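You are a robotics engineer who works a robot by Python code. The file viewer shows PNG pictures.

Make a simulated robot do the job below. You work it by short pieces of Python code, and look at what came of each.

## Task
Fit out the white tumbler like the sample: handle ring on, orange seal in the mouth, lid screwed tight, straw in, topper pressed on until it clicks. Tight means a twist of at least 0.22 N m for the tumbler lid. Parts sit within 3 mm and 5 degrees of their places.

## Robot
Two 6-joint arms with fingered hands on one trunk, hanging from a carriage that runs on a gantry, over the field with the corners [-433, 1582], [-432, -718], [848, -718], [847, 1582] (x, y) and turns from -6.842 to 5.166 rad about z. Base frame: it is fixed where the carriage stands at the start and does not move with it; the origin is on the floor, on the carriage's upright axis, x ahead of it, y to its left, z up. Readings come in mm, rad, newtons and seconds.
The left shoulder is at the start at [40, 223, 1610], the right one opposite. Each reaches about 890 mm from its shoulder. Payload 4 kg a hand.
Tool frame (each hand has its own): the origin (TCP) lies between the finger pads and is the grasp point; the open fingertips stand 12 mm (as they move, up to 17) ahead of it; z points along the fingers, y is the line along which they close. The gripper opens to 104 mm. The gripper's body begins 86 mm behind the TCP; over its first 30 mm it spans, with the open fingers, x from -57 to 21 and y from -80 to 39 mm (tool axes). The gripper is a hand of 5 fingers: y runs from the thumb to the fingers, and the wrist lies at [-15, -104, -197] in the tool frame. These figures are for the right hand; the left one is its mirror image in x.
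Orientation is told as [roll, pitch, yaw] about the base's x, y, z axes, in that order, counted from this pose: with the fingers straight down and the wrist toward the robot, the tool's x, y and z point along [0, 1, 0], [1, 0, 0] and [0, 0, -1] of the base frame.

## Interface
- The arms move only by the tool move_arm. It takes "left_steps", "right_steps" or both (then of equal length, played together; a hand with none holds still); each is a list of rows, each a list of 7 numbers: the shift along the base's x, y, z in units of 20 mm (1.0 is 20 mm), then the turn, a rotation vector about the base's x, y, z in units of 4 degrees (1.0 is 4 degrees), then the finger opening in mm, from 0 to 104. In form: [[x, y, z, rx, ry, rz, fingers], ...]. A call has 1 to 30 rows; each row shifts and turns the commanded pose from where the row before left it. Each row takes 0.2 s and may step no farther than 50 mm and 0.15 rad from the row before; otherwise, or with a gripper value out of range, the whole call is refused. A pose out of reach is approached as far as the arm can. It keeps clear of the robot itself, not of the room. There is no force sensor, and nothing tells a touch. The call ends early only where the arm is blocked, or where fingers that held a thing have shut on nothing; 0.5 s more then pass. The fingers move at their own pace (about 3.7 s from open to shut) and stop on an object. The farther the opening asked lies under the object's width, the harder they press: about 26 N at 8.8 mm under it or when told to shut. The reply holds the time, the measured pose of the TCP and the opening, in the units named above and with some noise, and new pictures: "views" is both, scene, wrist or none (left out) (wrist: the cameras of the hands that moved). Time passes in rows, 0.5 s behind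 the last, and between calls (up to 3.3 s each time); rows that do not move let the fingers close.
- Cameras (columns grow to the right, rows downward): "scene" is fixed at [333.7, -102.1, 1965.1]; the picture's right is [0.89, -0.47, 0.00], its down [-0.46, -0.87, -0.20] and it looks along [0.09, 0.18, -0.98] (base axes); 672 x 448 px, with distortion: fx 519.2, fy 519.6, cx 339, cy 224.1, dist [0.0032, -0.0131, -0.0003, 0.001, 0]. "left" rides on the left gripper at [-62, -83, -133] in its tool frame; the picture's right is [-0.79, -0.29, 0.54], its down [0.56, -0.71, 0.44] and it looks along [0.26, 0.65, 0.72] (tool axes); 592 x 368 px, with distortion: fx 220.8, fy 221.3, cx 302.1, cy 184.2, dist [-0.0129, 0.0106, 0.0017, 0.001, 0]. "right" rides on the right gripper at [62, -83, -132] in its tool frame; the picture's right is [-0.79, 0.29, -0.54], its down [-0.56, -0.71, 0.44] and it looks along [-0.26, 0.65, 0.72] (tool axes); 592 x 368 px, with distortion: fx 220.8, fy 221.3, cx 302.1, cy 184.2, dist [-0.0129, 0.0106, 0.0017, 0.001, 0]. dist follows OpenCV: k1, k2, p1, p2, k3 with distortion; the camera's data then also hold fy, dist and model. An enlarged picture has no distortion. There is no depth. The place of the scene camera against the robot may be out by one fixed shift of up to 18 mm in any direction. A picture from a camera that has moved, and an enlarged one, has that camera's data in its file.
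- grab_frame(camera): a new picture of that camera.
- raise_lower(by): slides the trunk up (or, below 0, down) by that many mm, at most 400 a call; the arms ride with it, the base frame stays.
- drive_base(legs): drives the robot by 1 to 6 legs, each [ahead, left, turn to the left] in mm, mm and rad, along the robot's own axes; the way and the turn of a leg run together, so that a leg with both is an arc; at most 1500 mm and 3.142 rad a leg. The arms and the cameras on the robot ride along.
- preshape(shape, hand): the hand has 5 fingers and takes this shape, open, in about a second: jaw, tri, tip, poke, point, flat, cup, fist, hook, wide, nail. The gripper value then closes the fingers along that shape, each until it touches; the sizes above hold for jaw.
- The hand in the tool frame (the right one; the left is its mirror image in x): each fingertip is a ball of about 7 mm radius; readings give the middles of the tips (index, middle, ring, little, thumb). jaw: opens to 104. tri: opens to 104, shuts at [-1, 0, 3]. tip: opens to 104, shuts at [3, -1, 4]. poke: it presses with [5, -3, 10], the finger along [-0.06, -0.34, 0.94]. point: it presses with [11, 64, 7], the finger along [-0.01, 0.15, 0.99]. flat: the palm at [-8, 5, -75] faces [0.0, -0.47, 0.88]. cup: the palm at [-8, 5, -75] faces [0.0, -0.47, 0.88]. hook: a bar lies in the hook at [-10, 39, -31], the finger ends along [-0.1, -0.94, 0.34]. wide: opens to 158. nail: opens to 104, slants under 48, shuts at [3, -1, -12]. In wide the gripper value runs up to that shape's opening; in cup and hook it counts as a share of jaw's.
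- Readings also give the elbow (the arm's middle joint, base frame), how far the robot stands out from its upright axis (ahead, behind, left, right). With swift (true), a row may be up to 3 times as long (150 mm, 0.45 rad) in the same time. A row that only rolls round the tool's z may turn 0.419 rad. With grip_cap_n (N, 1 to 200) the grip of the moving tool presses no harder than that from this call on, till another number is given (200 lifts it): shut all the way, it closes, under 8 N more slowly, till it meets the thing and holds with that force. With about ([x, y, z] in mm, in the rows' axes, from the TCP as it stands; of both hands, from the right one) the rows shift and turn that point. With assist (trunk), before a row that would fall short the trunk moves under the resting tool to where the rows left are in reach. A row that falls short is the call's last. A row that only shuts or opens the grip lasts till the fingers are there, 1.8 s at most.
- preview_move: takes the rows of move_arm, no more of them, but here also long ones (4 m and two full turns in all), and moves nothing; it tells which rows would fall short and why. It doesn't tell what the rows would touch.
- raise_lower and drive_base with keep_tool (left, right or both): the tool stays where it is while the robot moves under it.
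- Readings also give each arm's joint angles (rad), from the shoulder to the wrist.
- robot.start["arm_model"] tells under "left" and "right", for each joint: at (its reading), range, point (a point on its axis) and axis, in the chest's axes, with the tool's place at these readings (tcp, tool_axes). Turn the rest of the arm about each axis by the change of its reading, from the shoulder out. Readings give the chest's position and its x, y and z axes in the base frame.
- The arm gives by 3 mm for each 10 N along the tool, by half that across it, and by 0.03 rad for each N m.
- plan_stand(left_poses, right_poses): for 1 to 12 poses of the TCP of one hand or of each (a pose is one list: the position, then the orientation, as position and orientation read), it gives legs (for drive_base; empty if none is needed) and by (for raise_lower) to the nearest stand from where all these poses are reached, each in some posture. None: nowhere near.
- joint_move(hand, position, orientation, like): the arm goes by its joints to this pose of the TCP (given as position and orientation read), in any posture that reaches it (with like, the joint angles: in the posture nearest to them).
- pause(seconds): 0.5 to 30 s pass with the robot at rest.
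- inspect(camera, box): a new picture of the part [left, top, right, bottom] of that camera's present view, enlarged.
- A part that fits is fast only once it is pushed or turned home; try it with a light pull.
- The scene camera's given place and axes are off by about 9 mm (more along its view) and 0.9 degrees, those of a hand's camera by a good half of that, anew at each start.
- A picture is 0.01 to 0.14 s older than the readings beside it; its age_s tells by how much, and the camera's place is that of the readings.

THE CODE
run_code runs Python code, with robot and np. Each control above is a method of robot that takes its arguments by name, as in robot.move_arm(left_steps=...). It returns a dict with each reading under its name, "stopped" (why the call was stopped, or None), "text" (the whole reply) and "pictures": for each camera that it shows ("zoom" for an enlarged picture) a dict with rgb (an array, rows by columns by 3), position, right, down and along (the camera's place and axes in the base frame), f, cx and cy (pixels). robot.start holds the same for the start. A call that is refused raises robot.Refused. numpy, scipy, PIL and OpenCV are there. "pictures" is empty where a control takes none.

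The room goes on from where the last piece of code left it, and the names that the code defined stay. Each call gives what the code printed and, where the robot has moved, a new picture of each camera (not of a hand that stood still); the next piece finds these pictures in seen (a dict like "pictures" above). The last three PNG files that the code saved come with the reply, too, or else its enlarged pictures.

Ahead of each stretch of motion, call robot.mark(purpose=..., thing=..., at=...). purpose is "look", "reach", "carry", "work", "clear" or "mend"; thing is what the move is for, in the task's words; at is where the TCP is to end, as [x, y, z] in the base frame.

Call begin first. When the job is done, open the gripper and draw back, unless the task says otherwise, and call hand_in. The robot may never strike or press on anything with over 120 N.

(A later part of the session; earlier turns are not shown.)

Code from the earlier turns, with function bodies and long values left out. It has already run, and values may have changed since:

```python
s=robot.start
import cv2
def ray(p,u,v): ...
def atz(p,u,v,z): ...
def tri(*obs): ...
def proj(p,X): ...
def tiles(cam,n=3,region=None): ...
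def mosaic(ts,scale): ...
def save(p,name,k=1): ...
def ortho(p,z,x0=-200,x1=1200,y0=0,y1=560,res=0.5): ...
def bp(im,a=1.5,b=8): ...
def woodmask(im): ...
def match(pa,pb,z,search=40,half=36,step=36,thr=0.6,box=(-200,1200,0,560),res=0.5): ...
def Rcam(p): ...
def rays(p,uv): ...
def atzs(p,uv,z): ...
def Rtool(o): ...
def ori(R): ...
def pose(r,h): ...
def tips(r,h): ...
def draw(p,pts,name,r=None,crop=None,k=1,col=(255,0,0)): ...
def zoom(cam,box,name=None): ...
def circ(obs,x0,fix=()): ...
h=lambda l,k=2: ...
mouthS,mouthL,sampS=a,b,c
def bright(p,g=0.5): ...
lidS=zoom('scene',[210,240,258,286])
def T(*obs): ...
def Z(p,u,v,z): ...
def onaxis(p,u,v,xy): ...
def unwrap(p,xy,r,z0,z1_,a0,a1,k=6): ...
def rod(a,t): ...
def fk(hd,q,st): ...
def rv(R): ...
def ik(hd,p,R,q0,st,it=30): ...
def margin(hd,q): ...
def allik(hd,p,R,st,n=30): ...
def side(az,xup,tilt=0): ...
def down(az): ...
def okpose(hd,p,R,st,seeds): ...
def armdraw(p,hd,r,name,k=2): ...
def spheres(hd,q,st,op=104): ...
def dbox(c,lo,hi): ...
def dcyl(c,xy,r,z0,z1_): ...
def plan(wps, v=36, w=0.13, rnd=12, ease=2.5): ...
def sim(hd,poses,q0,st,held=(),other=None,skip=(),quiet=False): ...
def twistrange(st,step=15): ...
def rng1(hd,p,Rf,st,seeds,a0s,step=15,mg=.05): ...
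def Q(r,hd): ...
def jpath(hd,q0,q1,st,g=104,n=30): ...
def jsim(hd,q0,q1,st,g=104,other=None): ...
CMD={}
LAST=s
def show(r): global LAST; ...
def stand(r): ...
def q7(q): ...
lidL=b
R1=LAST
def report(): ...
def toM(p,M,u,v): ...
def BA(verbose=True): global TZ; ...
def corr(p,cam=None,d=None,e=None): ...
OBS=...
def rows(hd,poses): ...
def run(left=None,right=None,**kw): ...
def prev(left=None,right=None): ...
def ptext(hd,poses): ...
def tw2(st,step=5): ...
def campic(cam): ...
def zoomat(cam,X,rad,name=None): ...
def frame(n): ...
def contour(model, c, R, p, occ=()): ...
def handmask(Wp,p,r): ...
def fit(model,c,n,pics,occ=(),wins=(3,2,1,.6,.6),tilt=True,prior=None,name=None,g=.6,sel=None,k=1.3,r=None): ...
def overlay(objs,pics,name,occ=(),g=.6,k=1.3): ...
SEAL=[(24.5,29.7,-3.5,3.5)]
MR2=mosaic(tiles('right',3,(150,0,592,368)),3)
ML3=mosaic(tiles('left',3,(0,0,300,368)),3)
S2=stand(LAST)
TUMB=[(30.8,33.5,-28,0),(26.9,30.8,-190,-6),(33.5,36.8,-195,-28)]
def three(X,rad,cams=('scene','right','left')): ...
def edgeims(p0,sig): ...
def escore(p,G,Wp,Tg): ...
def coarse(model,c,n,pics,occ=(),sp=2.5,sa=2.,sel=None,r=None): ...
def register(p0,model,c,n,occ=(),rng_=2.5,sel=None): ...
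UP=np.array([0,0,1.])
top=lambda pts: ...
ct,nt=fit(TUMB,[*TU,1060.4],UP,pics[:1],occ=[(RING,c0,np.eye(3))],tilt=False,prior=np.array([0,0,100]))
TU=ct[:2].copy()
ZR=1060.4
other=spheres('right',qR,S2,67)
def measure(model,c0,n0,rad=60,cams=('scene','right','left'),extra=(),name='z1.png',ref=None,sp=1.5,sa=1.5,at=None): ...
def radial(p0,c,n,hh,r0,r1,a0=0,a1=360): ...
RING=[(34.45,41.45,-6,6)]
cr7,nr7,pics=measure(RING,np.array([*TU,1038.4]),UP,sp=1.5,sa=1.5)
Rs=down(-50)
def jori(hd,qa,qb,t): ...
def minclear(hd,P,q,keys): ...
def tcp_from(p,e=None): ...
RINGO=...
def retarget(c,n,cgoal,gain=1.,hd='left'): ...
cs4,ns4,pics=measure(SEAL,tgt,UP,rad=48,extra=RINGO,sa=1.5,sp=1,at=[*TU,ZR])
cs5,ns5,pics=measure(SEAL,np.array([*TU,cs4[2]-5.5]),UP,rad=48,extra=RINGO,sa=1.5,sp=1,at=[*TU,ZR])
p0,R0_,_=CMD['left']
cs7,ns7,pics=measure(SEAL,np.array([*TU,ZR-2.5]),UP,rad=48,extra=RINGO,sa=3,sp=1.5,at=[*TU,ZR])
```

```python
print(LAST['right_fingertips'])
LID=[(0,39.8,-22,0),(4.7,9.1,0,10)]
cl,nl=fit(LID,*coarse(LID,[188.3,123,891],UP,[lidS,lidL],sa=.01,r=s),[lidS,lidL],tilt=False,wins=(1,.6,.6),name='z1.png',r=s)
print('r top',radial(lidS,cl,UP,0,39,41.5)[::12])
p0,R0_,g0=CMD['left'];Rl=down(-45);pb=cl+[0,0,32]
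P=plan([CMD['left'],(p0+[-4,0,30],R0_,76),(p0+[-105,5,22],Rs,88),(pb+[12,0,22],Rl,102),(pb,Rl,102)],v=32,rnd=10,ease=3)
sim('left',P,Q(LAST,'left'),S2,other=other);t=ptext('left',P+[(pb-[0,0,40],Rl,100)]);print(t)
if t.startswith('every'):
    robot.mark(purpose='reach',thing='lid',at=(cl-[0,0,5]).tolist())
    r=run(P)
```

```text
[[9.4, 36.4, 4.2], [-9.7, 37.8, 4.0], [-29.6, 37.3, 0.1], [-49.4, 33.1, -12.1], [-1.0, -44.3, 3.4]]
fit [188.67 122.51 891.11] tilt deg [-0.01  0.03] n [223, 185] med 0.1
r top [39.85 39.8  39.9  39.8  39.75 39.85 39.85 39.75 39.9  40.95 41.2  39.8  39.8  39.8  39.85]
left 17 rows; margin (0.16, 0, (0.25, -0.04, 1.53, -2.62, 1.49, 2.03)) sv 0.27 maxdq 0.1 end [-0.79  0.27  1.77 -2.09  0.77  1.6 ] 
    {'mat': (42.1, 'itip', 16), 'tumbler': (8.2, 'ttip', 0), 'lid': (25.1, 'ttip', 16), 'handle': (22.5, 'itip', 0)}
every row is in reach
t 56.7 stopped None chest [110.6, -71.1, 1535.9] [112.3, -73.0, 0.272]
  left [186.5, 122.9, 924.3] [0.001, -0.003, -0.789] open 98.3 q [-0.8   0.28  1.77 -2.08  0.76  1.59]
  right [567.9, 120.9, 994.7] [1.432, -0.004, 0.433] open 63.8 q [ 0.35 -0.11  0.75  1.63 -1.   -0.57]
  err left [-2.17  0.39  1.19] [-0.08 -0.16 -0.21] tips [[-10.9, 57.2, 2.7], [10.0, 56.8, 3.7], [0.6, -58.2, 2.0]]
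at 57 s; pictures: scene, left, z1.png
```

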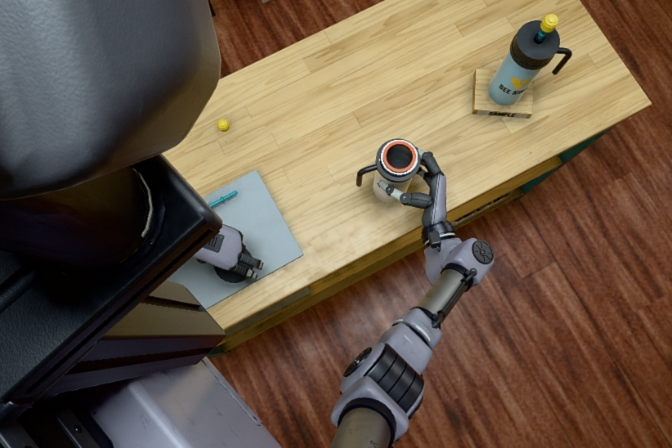

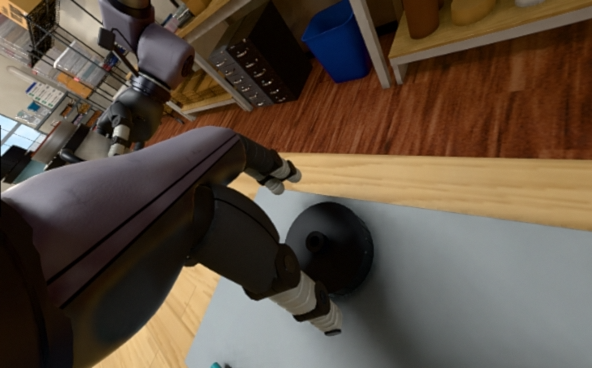

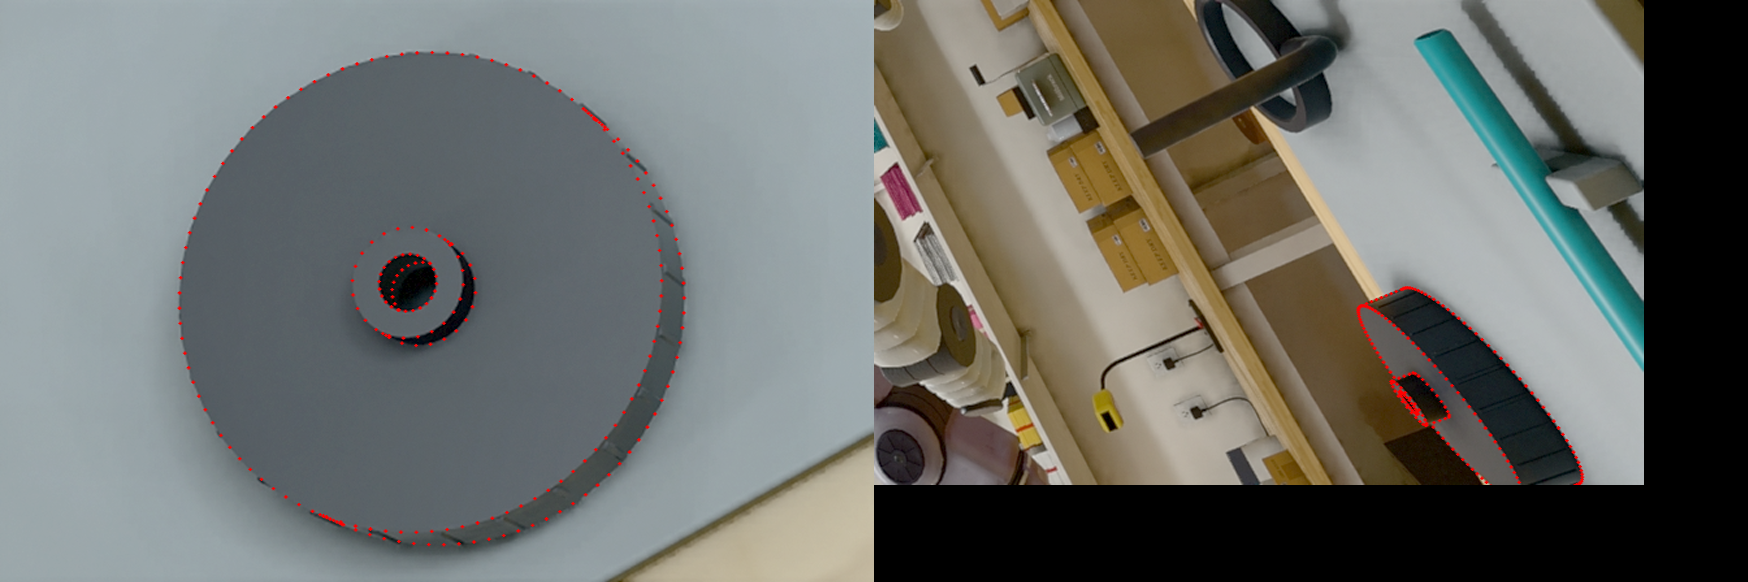

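```python
refS,refR=three([*TU,ZR-5],55,('scene','right'))
ct,_=fit(TUMB,ct,UP,[refS],occ=RINGO+[(SEAL,cs7,np.eye(3))],tilt=False,prior=np.array([0,0,100]),wins=(1,.6,.4),sel=lambda pts,i:pts[:,2]>-30);TU=ct[:2].copy()
save(bright(refS,.8),'z2.png',1.5)
a=zoomat('left',cl,55)
c2,_=fit(LID,*coarse(LID,cl,UP,[a],sa=.01,sp=1.5),[a],tilt=False,wins=(1,.6,.6),prior=np.ones(3)*1.,name='z1.png',g=.45)
pt,Rt=tcp_from(a);print(pt,'lid in tool',Rt.T@(c2-pt))
p0=CMD['left'][0];d=c2-pt-Rl@[0,-1.2,0]-[0,0,6];print(d)
if np.abs(d[:2]).max()<4:
    P=plan([CMD['left'],(p0+d,Rl,96)],v=11,ease=3)
    r=run(P+[(p0+d,Rl,96),(p0+d,Rl,0)],grip_cap_n=16)
```

```text
fit [ 564.2   119.85 1060.4 ] tilt deg [0. 0.] n [183] med 0.06
fit [188.95 122.14 889.94] tilt deg [0.03 0.07] n [200] med 0.08
[188.33 122.11 923.84] lid in tool [ 0.48  0.27 33.89]
[  1.47  -0.82 -39.89]
t 60.0 stopped None chest [110.6, -71.1, 1535.9] [112.3, -73.1, 0.272]
  left [189.3, 121.3, 884.0] [0.001, -0.003, -0.789] open 72.2 q [-0.73  0.22  1.6  -2.03  0.73  1.44]
  right [567.9, 120.9, 994.7] [1.432, -0.004, 0.433] open 63.3 q [ 0.35 -0.11  0.76  1.63 -1.   -0.56]
  err left [-0.84 -0.39  0.79] [-0.08 -0.16 -0.21] tips [[-10.2, 45.6, 3.8], [10.3, 46.9, 3.2], [0.8, -42.5, 2.9]]
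at 60 s; pictures: scene, left, z2.png, z1.png
```

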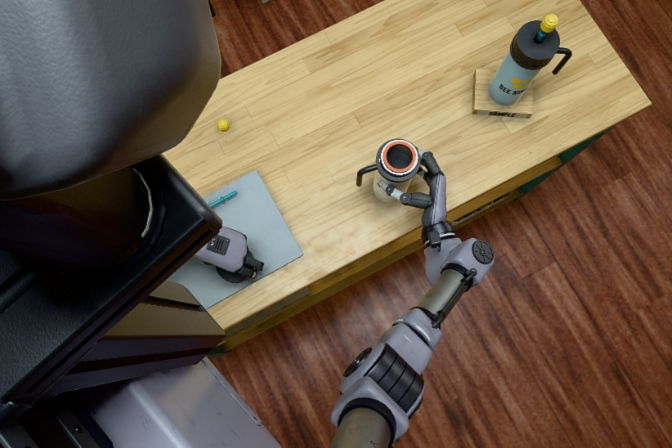

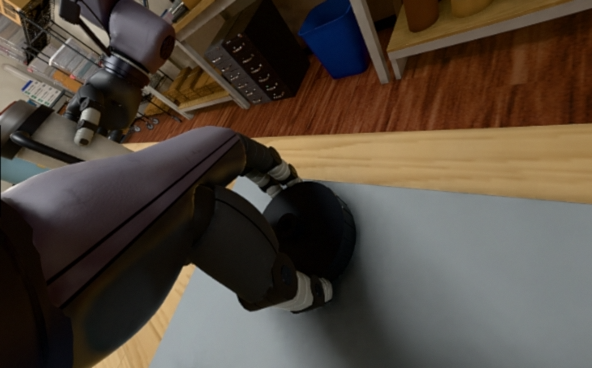

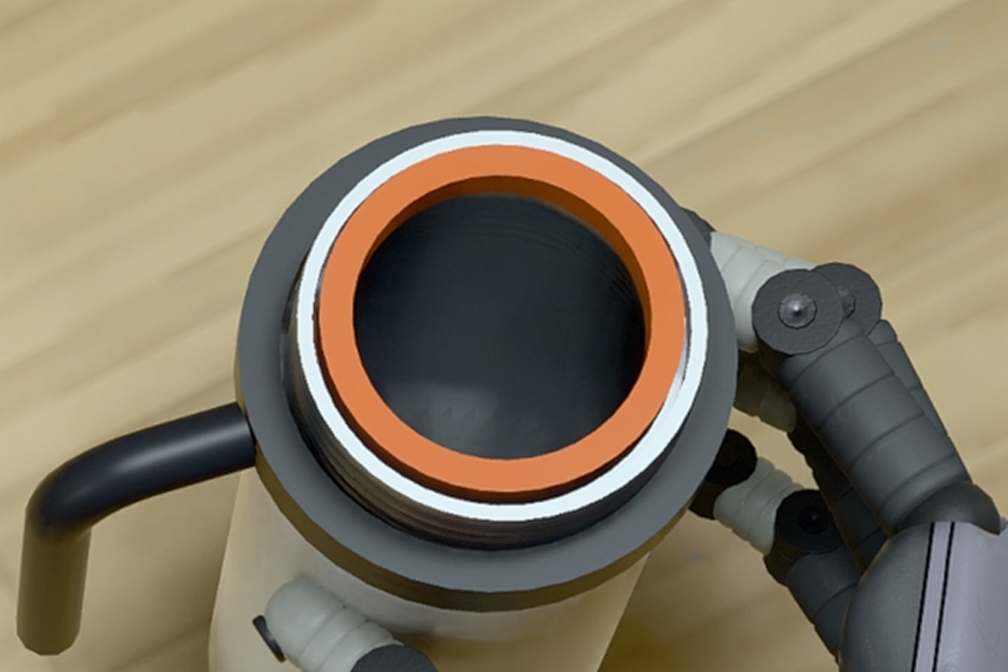

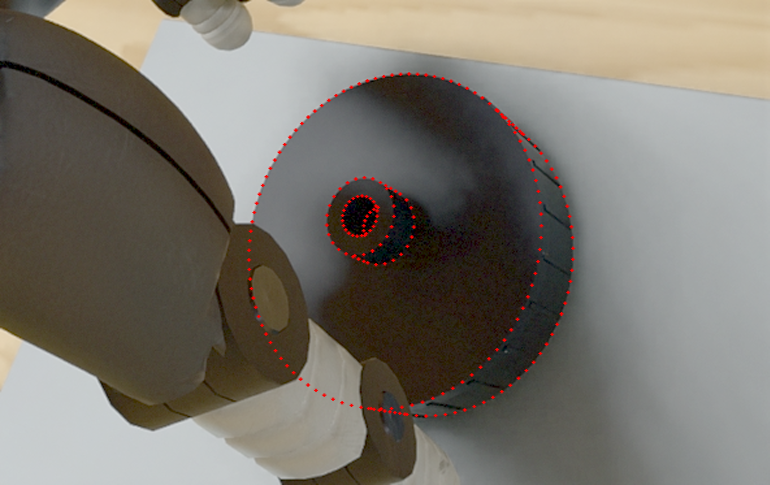

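```python
OBS.pop('lid',0)
a=zoomat('left',cl,55);pt,Rt=tcp_from(a)
c3,n3=fit(LID,*coarse(LID,c2+Rl@[0,3,0],UP,[a],sa=1.5,sp=1.5),[a],wins=(1,.6,.6),prior=np.ones(3)*1.)
lid_t=Rt.T@(c3-pt);print('lid in tool',lid_t)
p0=CMD['left'][0];Rl2=down(-27);tgt=np.array([*TU,ZR+22+9]);pe=tgt-Rl2@lid_t
heldlid=[(lid_t+[30*np.cos(t),30*np.sin(t),12],12) for t in np.linspace(0,2*np.pi,12,endpoint=False)]
P=plan([CMD['left'],(p0+[0,0,30],Rl,0),(pe+[-90,6,14],down(-36),0),(pe+[-6,0,12],Rl2,0),(pe,Rl2,0)],v=30,rnd=10,ease=3)
q=sim('left',P,Q(LAST,'left'),S2,held=heldlid,other=other)
tw=[(pe-[0,0,22],down(a_),0) for a_ in range(-27,-140,-12)]
sim('left',tw,q,S2,other=other);print(ptext('left',P[::2]+tw));t=ptext('left',P);print(t)
if t.startswith('every'):
    robot.mark(purpose='carry',thing='lid',at=(pe-[0,0,20]).tolist())
    r=run(P)
    EX=RINGO+[(SEAL,cs7,np.eye(3))]
    c4,n4,pics=measure(LID,tgt,UP,rad=58,extra=EX,sa=2,at=[*TU,ZR+8])
```

```text
fit [191.75 118.49 889.59] tilt deg [0.22 0.35] n [161] med 0.08
lid in tool [ 0.1   2.26 -5.78]
left 18 rows; margin (0.09, 16, (0.14, -0.06, 1.74, -2.77, 1.4, 2.42)) sv 0.26 maxdq 0.12 end [ 0.15 -0.06  1.7  -2.77  1.37  2.41] 
    {'table': (13.6, 'held', 0), 'mat': (4.6, 'held', 0), 'tumbler': (5.4, 'held', 17), 'handle': (22.0, 'held', 11)}
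left 10 rows; margin (-0.01, 9, (0.7, -0.11, 0.79, -2.84, 2.02, 0.66)) sv 0.24 maxdq 0.2 end [ 0.7  -0.11  0.79 -2.84  2.02  0.66] 
    {'tumbler': (-9.4, 'itip', 0), 'handle': (7.6, 'itip', 0), 'other': (44.7, 'rtip/fing', 5)}
left hand would fall short: row 19 (row 19: joint 5 at its end (1 is at the shoulder); short by 2.0 mm and 0.052 rad; the last pose is in reach with the trunk moved by 50.0 mm; with assist the robot looks for a place from which the rows are in reach)
every row is in reach
t 64.1 stopped None chest [110.6, -71.1, 1535.9] [112.3, -73.1, 0.272]
  left [560.5, 122.2, 1086.6] [0.0, -0.002, -0.472] open 71.6 q [ 0.15 -0.05  1.72 -2.77  1.38  2.41]
  right [567.8, 120.9, 994.7] [1.432, -0.004, 0.433] open 63.8 q [ 0.35 -0.11  0.75  1.63 -1.   -0.57]
  err left [-1.65  1.42  0.98] [-0.05 -0.1  -0.04] tips [[-10.2, 45.6, 3.8], [10.3, 46.9, 3.2], [-1.5, -41.9, 3.5]]
Traceback (most recent call last):
  File "code40", line 11, in measure
    for p in pics: register(p,*ref,[(model,c0,frame(n0))]+list(extra),sel=top)
                   ~~~~~~~~^^^^^^^^^^^^^^^^^^^^^^^^^^^^^^^^^^^^^^^^^^^^^^^^^^^
  File "code39", line 33, in register
    best=np.array(max((escore({**p,'cx':p['cx']+(best[0]+a)*sc,'cy':p['cy']+(best[1]+b)*sc},G,Wp,Tg),best[0]+a,best[1]+b) for a in g for b in g)[1:])
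                  ~~~^^^^^^^^^^^^^^^^^^^^^^^^^^^^^^^^^^^^^^^^^^^^^^^^^^^^^^^^^^^^^^^^^^^^^^^^^^^^^^^^^^^^^^^^^^^^^^^^^^^^^^^^^^^^^^^^^^^^^^^^^^^
  File "code39", line 33, in <genexpr>
    best=np.array(max((escore({**p,'cx':p['cx']+(best[0]+a)*sc,'cy':p['cy']+(best[1]+b)*sc},G,Wp,Tg),best[0]+a,best[1]+b) for a in g for b in g)[1:])
                       ~~~~~~^^^^^^^^^^^^^^^^^^^^^^^^^^^^^^^^^^^^^^^^^^^^^^^^^^^^^^^^^^^^^^^^^^^^^^^
  File "code39", line 8, in escore
    g=cv2.remap(G[0],u,v,cv2.INTER_LINEAR)[0]*nn[:,:1]+cv2.remap(G[1],u,v,cv2.INTER_LINEAR)[0]*nn[:,1:]
      ~~~~~~~~~^^^^^^^^^^^^^^^^^^^^^^^^^^^
cv2.error: OpenCV(4.12.0) /io/opencv/modules/imgproc/src/imgwarp.cpp:1703: error: (-215:Assertion failed) !_map1.empty() in function 'remap'
at 64 s; pictures: scene, left, 301_zoom.png, 303_zoom.png, 305_zoom.png
```

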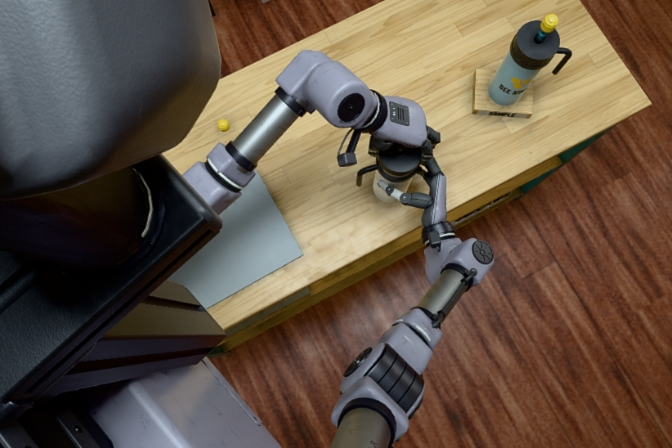

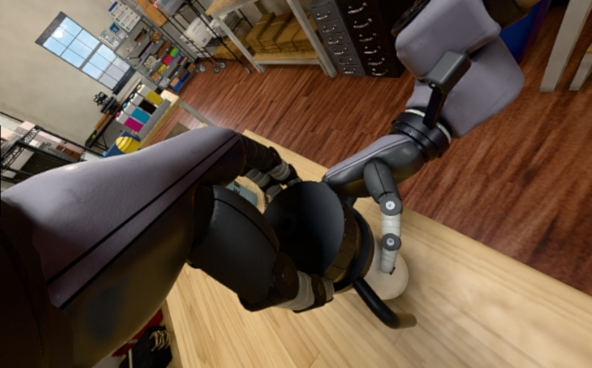

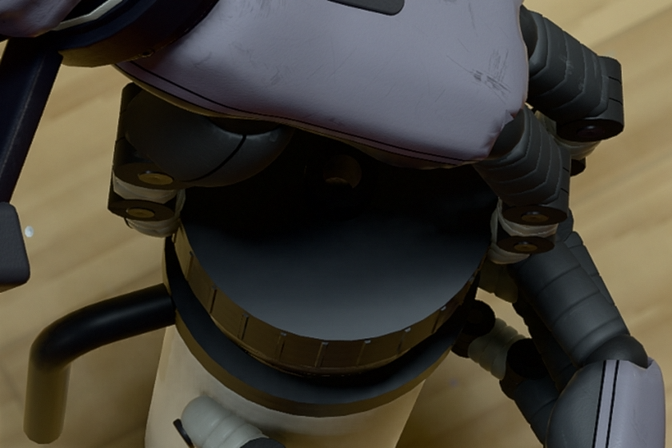

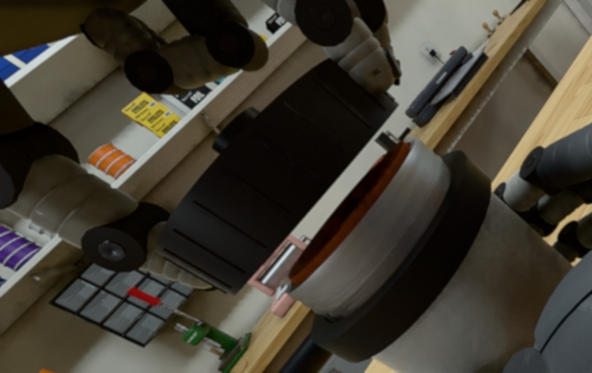

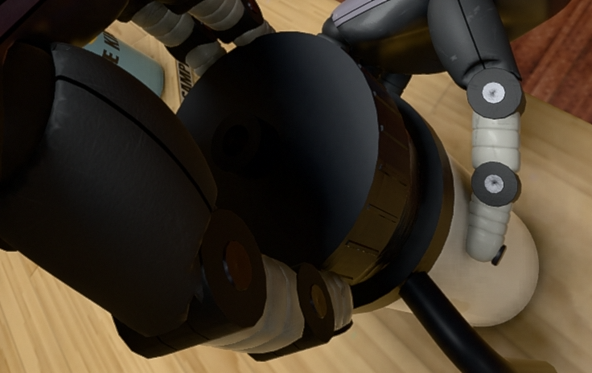

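```python
register(refR,TUMB,ct,UP,EX,sel=top)
cr7,_=fit(RING,cr7,UP,[refS,refR],occ=[(TUMB,ct,np.eye(3))],tilt=False,wins=(1,.6,.4),r=R1)
RINGO=[(RING,cr7,np.eye(3))];EX=RINGO+[(SEAL,cs7,np.eye(3))];TO=[(TUMB,ct,np.eye(3))]
def mlid(c0,n0=UP,sp=1.5,sa=1.5,name='z1.png'):
    pics=three([*TU,ZR+2],58);me=[(LID,c0,frame(n0))]
    register(pics[0],RING,cr7,UP,me+TO,rng_=1.5);register(pics[1],TUMB,ct,UP,me+EX,sel=top);register(pics[2],RING,cr7,UP,me+TO)
    c,n=fit(LID,*coarse(LID,c0,n0,pics,RINGO,sp,sa),pics,RINGO,wins=(1,.6,.6));print('offset from axis',c-ct)
    overlay([TO[0],(LID,c,frame(n)),RINGO[0]],pics,name,g=.5);return c,n,pics
c4,n4,pics=mlid(tgt)
```

```text
reg right [-2.4  -2.05]
fit [ 563.99  120.75 1038.36] tilt deg [0. 0.] n [208, 95] med 0.06
reg scene [ 0.2  -0.05]
reg right [-0.4   0.25]
reg left [ 1.05 -2.2 ]
fit [ 562.59  121.28 1093.29] tilt deg [0.67 1.01] n [157, 97, 157] med 0.14
offset from axis [-1.61  1.43 32.89]
at 64 s; pictures: z1.png
```

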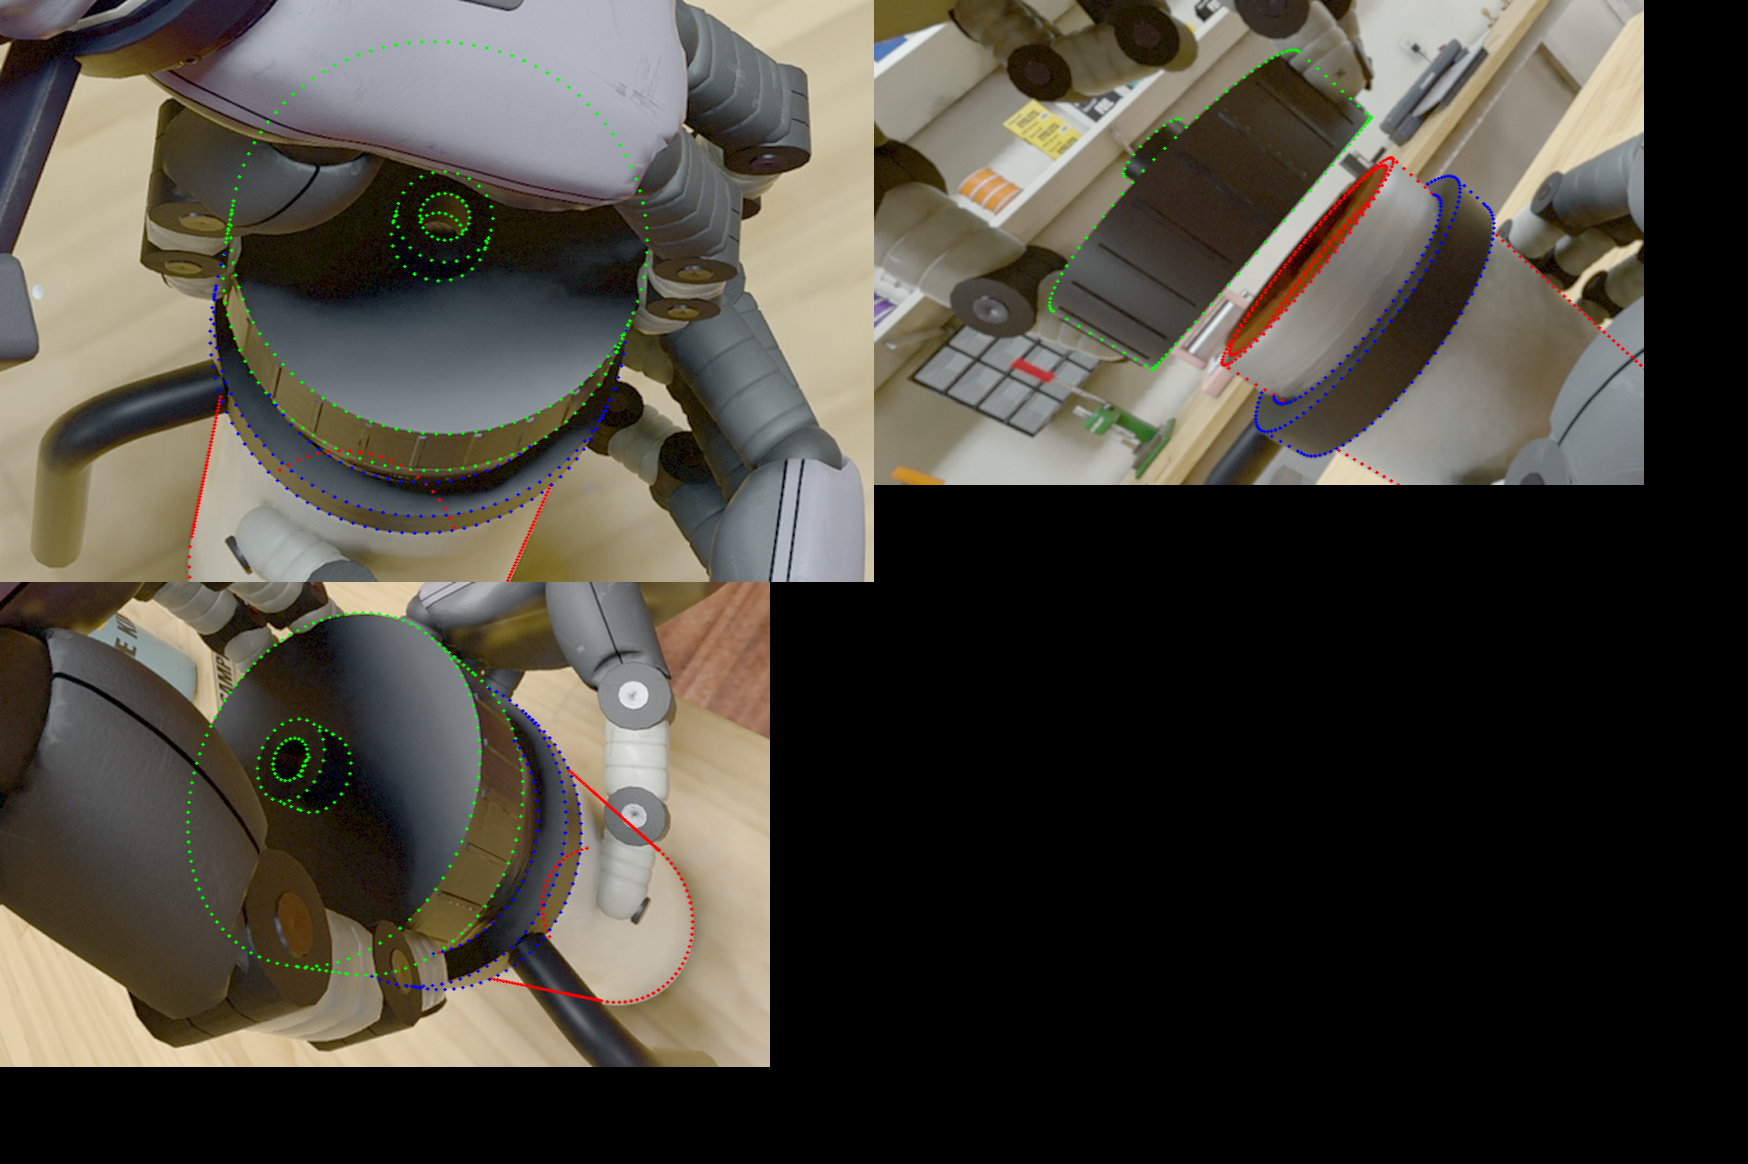

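```python
tgt=np.array([*TU,ZR+22+2.5])
r=run(plan([CMD['left'],retarget(c4,n4,tgt,.8)],v=3,ease=2))
c5,n5,pics=mlid(tgt,sp=1,sa=1)
```

```text
t 65.4 stopped None chest [110.6, -71.1, 1535.9] [112.3, -73.1, 0.272]
  left [561.9, 119.8, 1078.7] [0.018, -0.005, -0.471] open 71.5 q [ 0.14 -0.07  1.7  -2.79  1.34  2.39]
  right [568.0, 120.8, 994.7] [1.432, -0.004, 0.433] open 63.8 q [ 0.35 -0.11  0.76  1.63 -1.   -0.57]
  err left [-1.93  0.34  1.47] [-0.02 -0.19  0.01] tips [[-10.2, 45.6, 3.8], [10.3, 46.9, 3.2], [0.6, -41.8, 3.7]]
reg scene [ 0.25 -0.  ]
reg right [-0.2  -0.05]
reg left [ 1.4  -1.65]
fit [ 564.73  119.81 1084.24] tilt deg [ 0.08 -0.31] n [149, 99, 162] med 0.13
offset from axis [ 0.53 -0.04 23.84]
at 65 s; pictures: scene, left, z1.png
```

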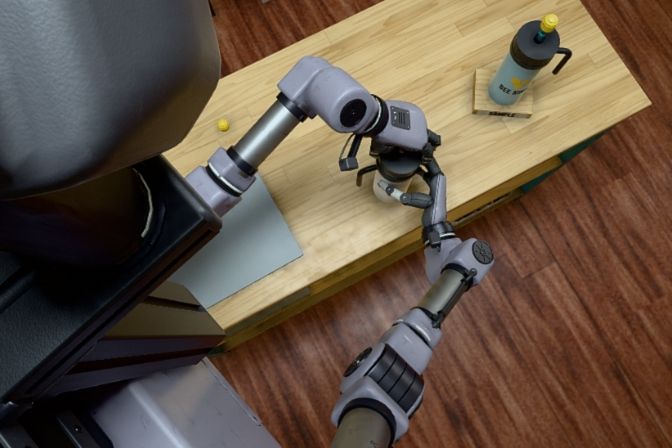

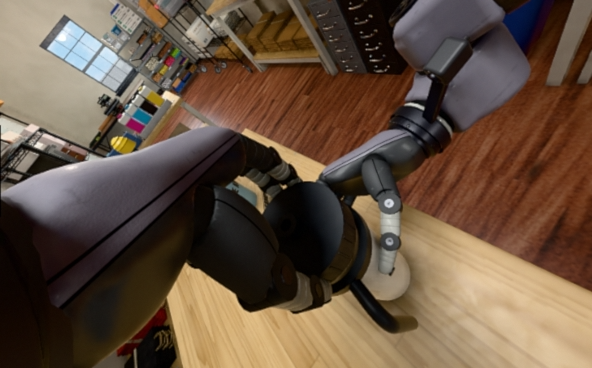

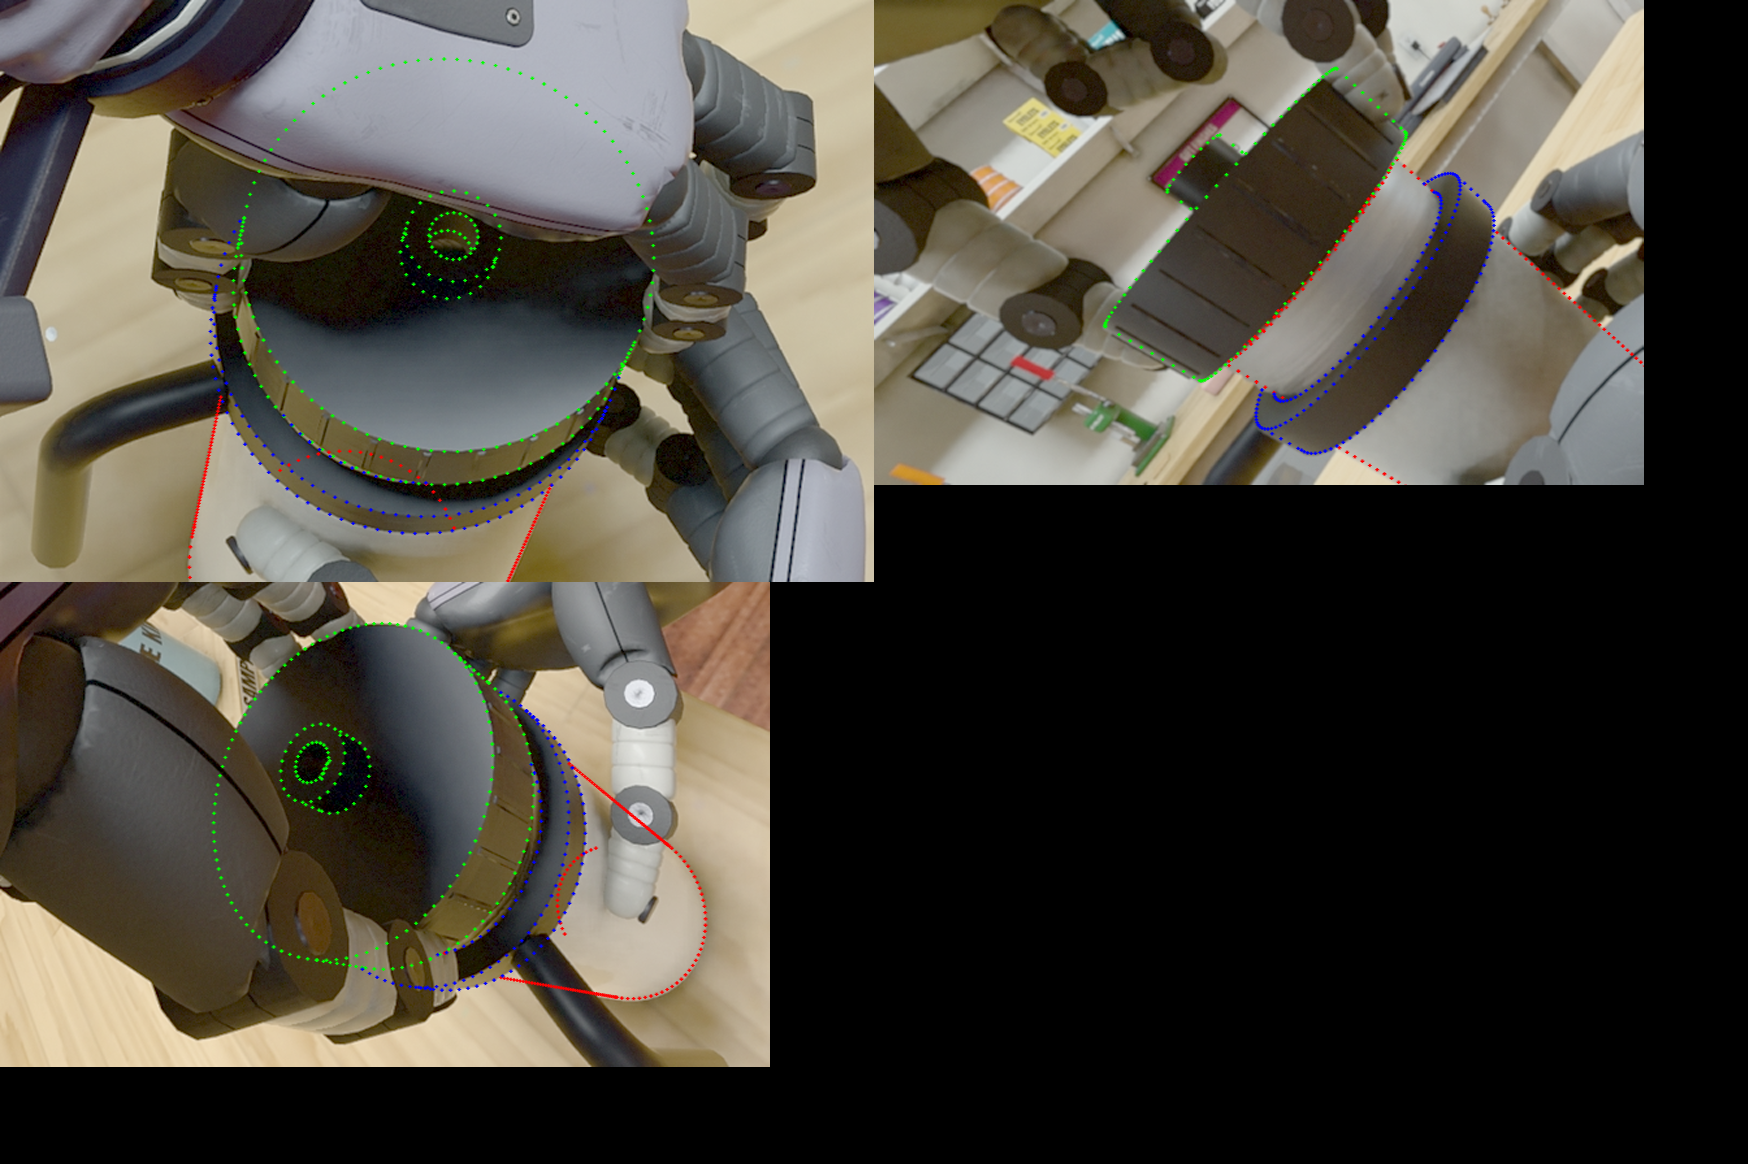

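```python
p0,R0_,_=CMD['left']
r=run([(p0+[-.45,.04,-z_],R0_,0) for z_ in(1,2.8,5,7.5,9.5)])
c6,n6,pics=mlid(c5-[.4,0,9],sp=2.5,sa=1.5)
```

```text
t 66.9 stopped None chest [110.7, -71.1, 1536.0] [112.3, -73.1, 0.272]
  left [561.8, 118.8, 1067.6] [0.018, -0.003, -0.471] open 73.3 q [ 0.13 -0.07  1.68 -2.78  1.31  2.38]
  right [568.0, 120.9, 994.7] [1.432, -0.007, 0.433] open 63.7 q [ 0.35 -0.11  0.76  1.63 -1.   -0.57]
  err left [-1.58 -0.7  -0.13] [ 0.03 -0.08  0.01] tips [[-10.2, 45.6, 3.8], [10.3, 46.9, 3.2], [-0.1, -42.4, 2.7]]
reg scene [ 0.05 -0.05]
reg right [0.9  1.05]
reg left [-1.2  -1.75]
fit [ 563.62  119.56 1075.38] tilt deg [0.16 0.59] n [143, 105, 167] med 0.14
offset from axis [-0.58 -0.29 14.98]
at 67 s; pictures: scene, left, z1.png
```

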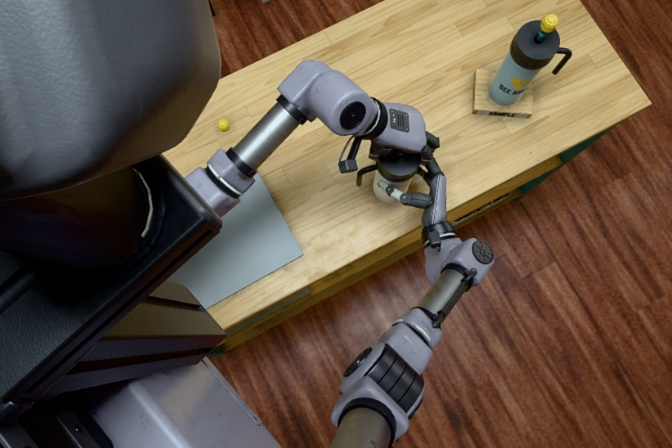

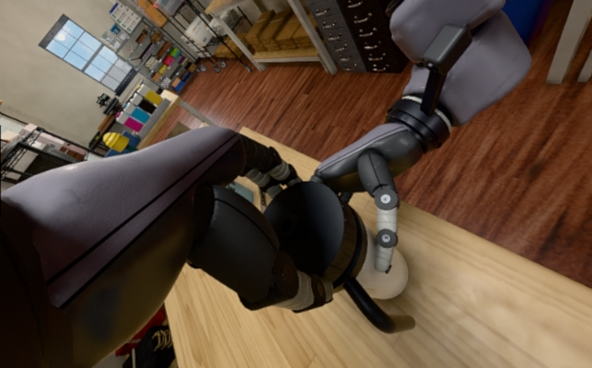

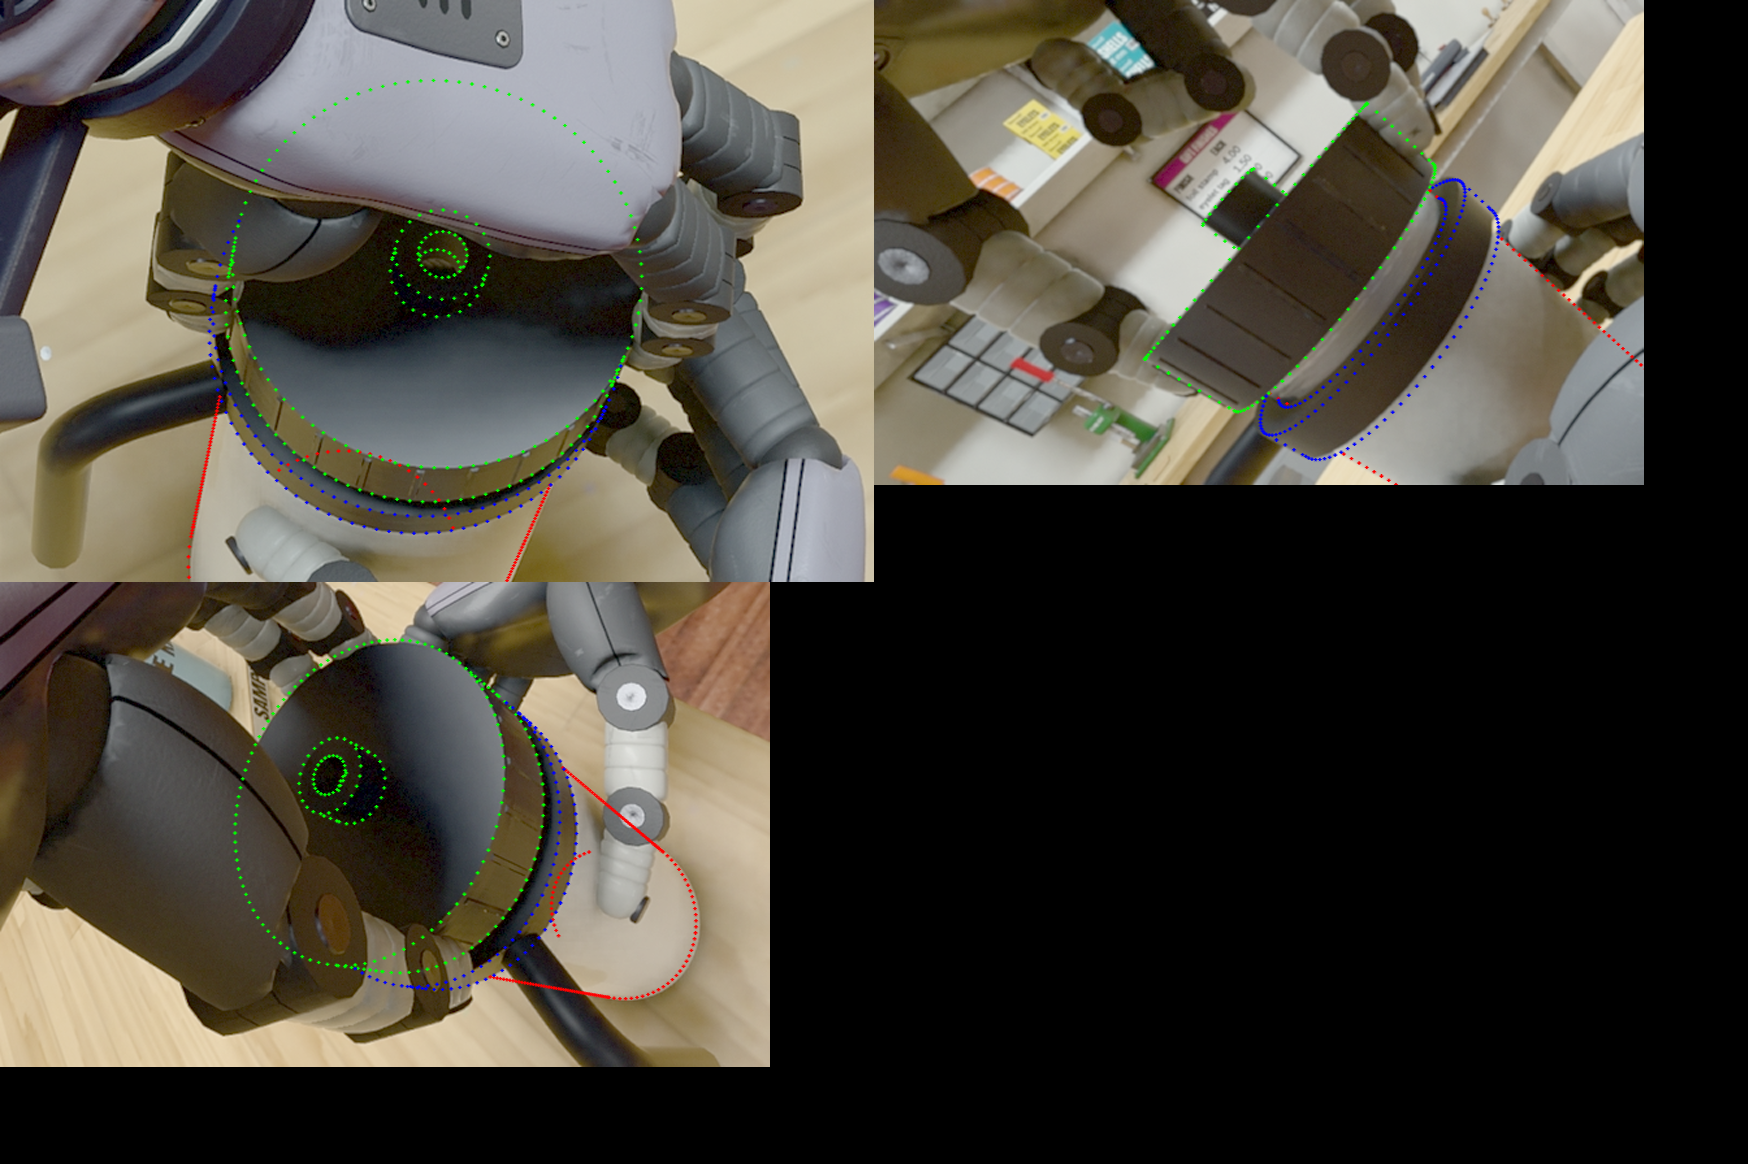

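```python
def mlid(c0,n0=UP,sp=1.5,sa=1.5,name='z1.png',cams=('scene','right','left')):
    pics=three([*TU,ZR+2],58,cams);me=[(LID,c0,frame(n0))]
    for p in pics: register(p,RING,cr7,UP,me+TO,rng_=1.5 if p['cam']=='scene' else 3,sel=lambda q:np.hypot(q[:,0],q[:,1])>40)
    c,n=fit(LID,*coarse(LID,c0,n0,pics,RINGO,sp,sa),pics,RINGO,wins=(1,.6,.6));print('offset from axis',c-ct)
    overlay([TO[0],(LID,c,frame(n)),RINGO[0]],pics,name,g=.5);return c,n,pics
c6,n6,pics=mlid(c6-[0,0,.7],sp=1,sa=1)
def crop(M,X,rad):
    p=corr(M);u,v=proj(p,X)[0];w=rad*p['f']/((np.array(X)-p['position'])@p['along'])*1.3
    u0,v0=int(max(0,u-w)),int(max(0,v-w));q=dict(M);k=3
    q['rgb']=cv2.resize(M['rgb'][v0:int(v+w),u0:int(u+w)],None,fx=k,fy=k,interpolation=cv2.INTER_CUBIC);q['f']=M['f']*k;q['cx']=(M['cx']-u0+.5)*k-.5;q['cy']=(M['cy']-v0+.5)*k-.5;return q
sR=crop(MR2,[895,190,1100],65);sL=crop(ML3,[895,190,1100],65)
sl,_=fit(LID,*coarse(LID,[894,190,1092],UP,[sampS,sR,sL],sa=.01,r=s),[sampS,sR,sL],tilt=False,wins=(1,.6,.6),r=s)
sr,_=fit(RING,*coarse(RING,sl-[0,0,29],UP,[sampS,sR,sL],[(LID,sl,np.eye(3))],sp=1,sa=.01,r=s),[sampS,sR,sL],[(LID,sl,np.eye(3))],tilt=False,wins=(1,.6,.6),r=s)
print('sample lid top over rim',sl[2]-(sr[2]+22))
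overlay([(LID,sl,np.eye(3)),(RING,sr,np.eye(3))],[sampS,sR,sL],'z2.png')
```

```text
reg scene [ 0.05 -0.05]
reg right [-0.9  0.6]
reg left [-1.2  -1.75]
fit [ 564.07  119.77 1074.21] tilt deg [0.29 0.6 ] n [142, 198, 163] med 0.09
offset from axis [-0.14 -0.08 13.81]
fit [ 892.19  189.6  1094.22] tilt deg [-0.04 -0.  ] n [223, 0, 133] med 0.15
fit [ 892.37  189.72 1064.28] tilt deg [ 0.05 -0.04] n [119, 0, 226] med 0.15
sample lid top over rim 7.932380410514952
at 67 s; pictures: z1.png
```

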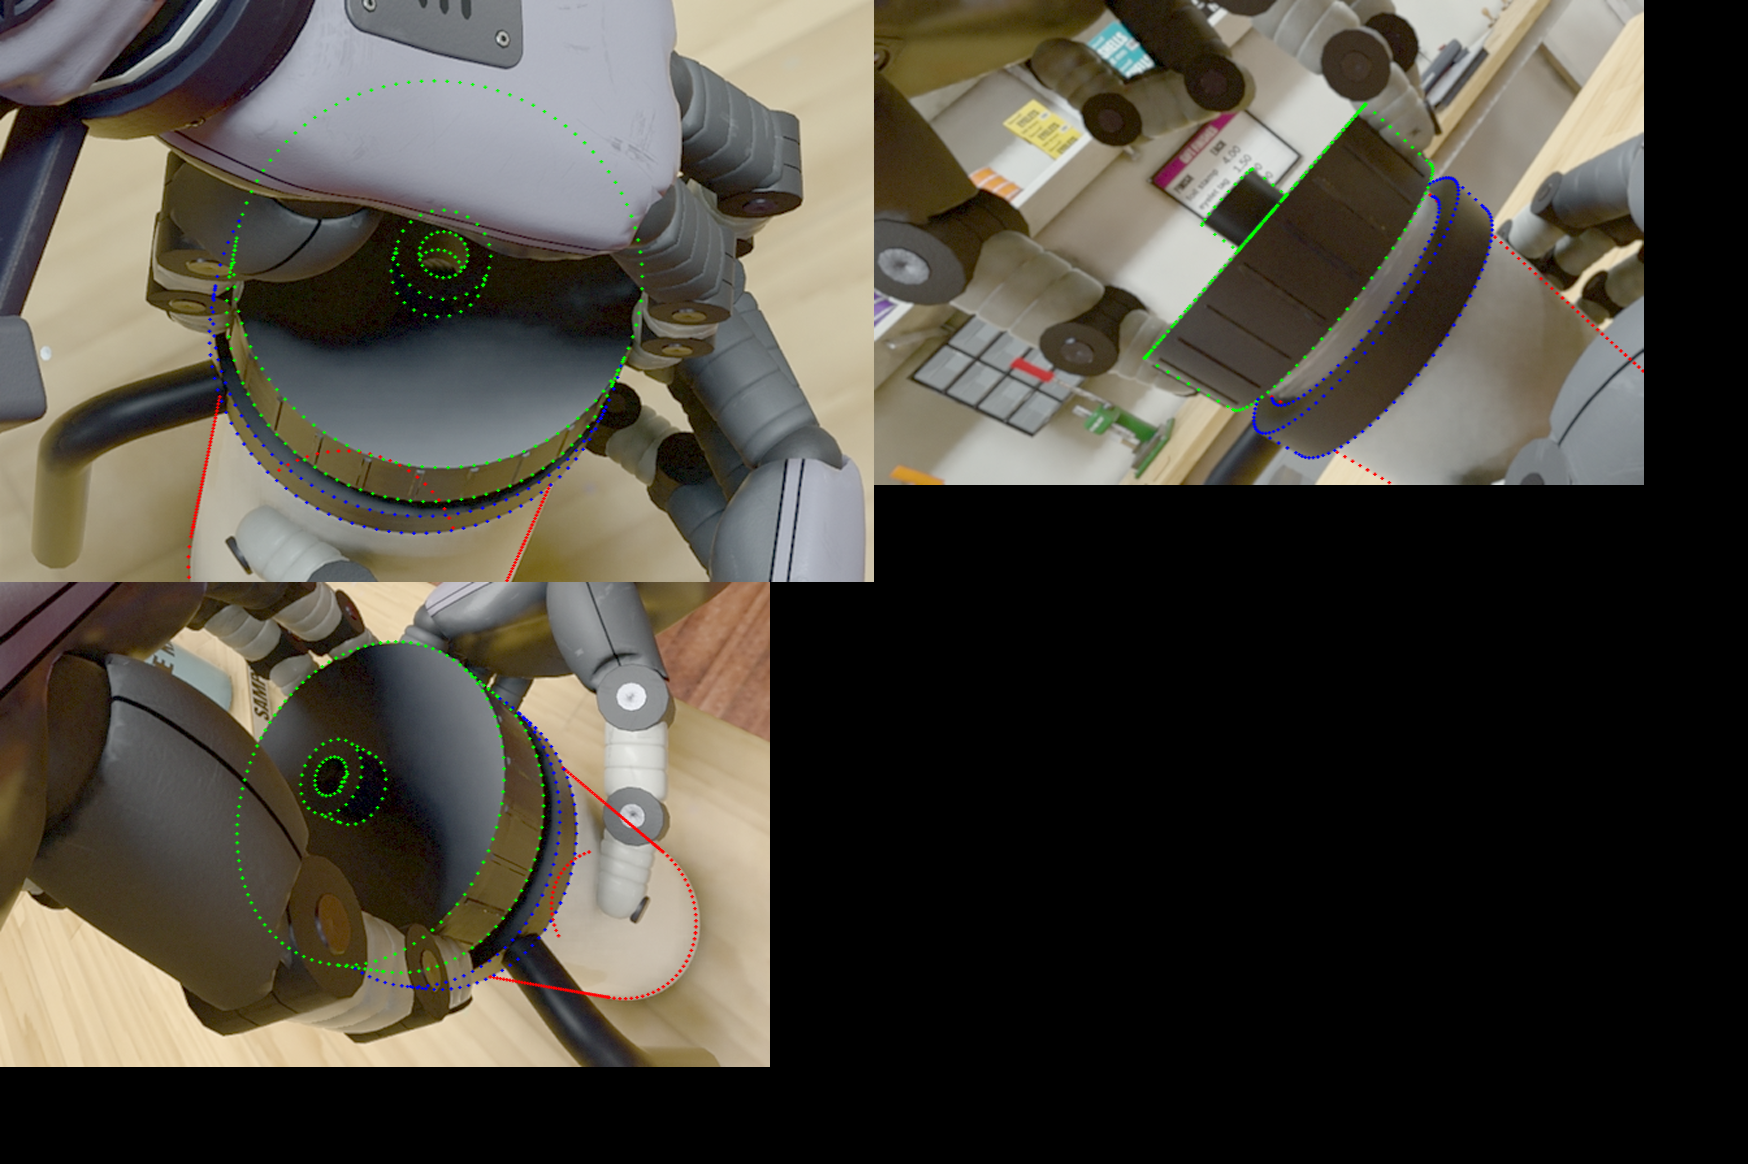

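```python
p0,R0_,_=CMD['left']
r=run([(p0+[.1,.05,-z_],R0_,0) for z_ in(1.2,2.6,3.8,4.8)])
c7,n7,pics=mlid(c6-[0,0,3],sp=1.5,sa=1)
```

```text
t 68.2 stopped None chest [110.7, -71.0, 1536.0] [112.3, -73.1, 0.272]
  left [564.1, 120.0, 1067.8] [0.018, -0.005, -0.471] open 71.8 q [ 0.13 -0.07  1.67 -2.78  1.31  2.38]
  right [567.9, 122.3, 993.8] [1.432, -0.005, 0.434] open 64.8 q [ 0.35 -0.11  0.75  1.63 -1.   -0.57]
  err left [0.62 0.45 4.87] [-0.02 -0.19  0.01] tips [[-9.6, 45.0, 3.2], [10.2, 45.0, 3.3], [-0.5, -43.6, 3.5]]
reg scene [ 0.9 -0.2]
reg right [ 1.45 -1.7 ]
reg left [-0.35 -2.5 ]
fit [ 564.2   119.66 1073.89] tilt deg [0.47 0.44] n [152, 202, 169] med 0.16
offset from axis [ 0.   -0.19 13.49]
at 68 s; pictures: scene, z1.png
```

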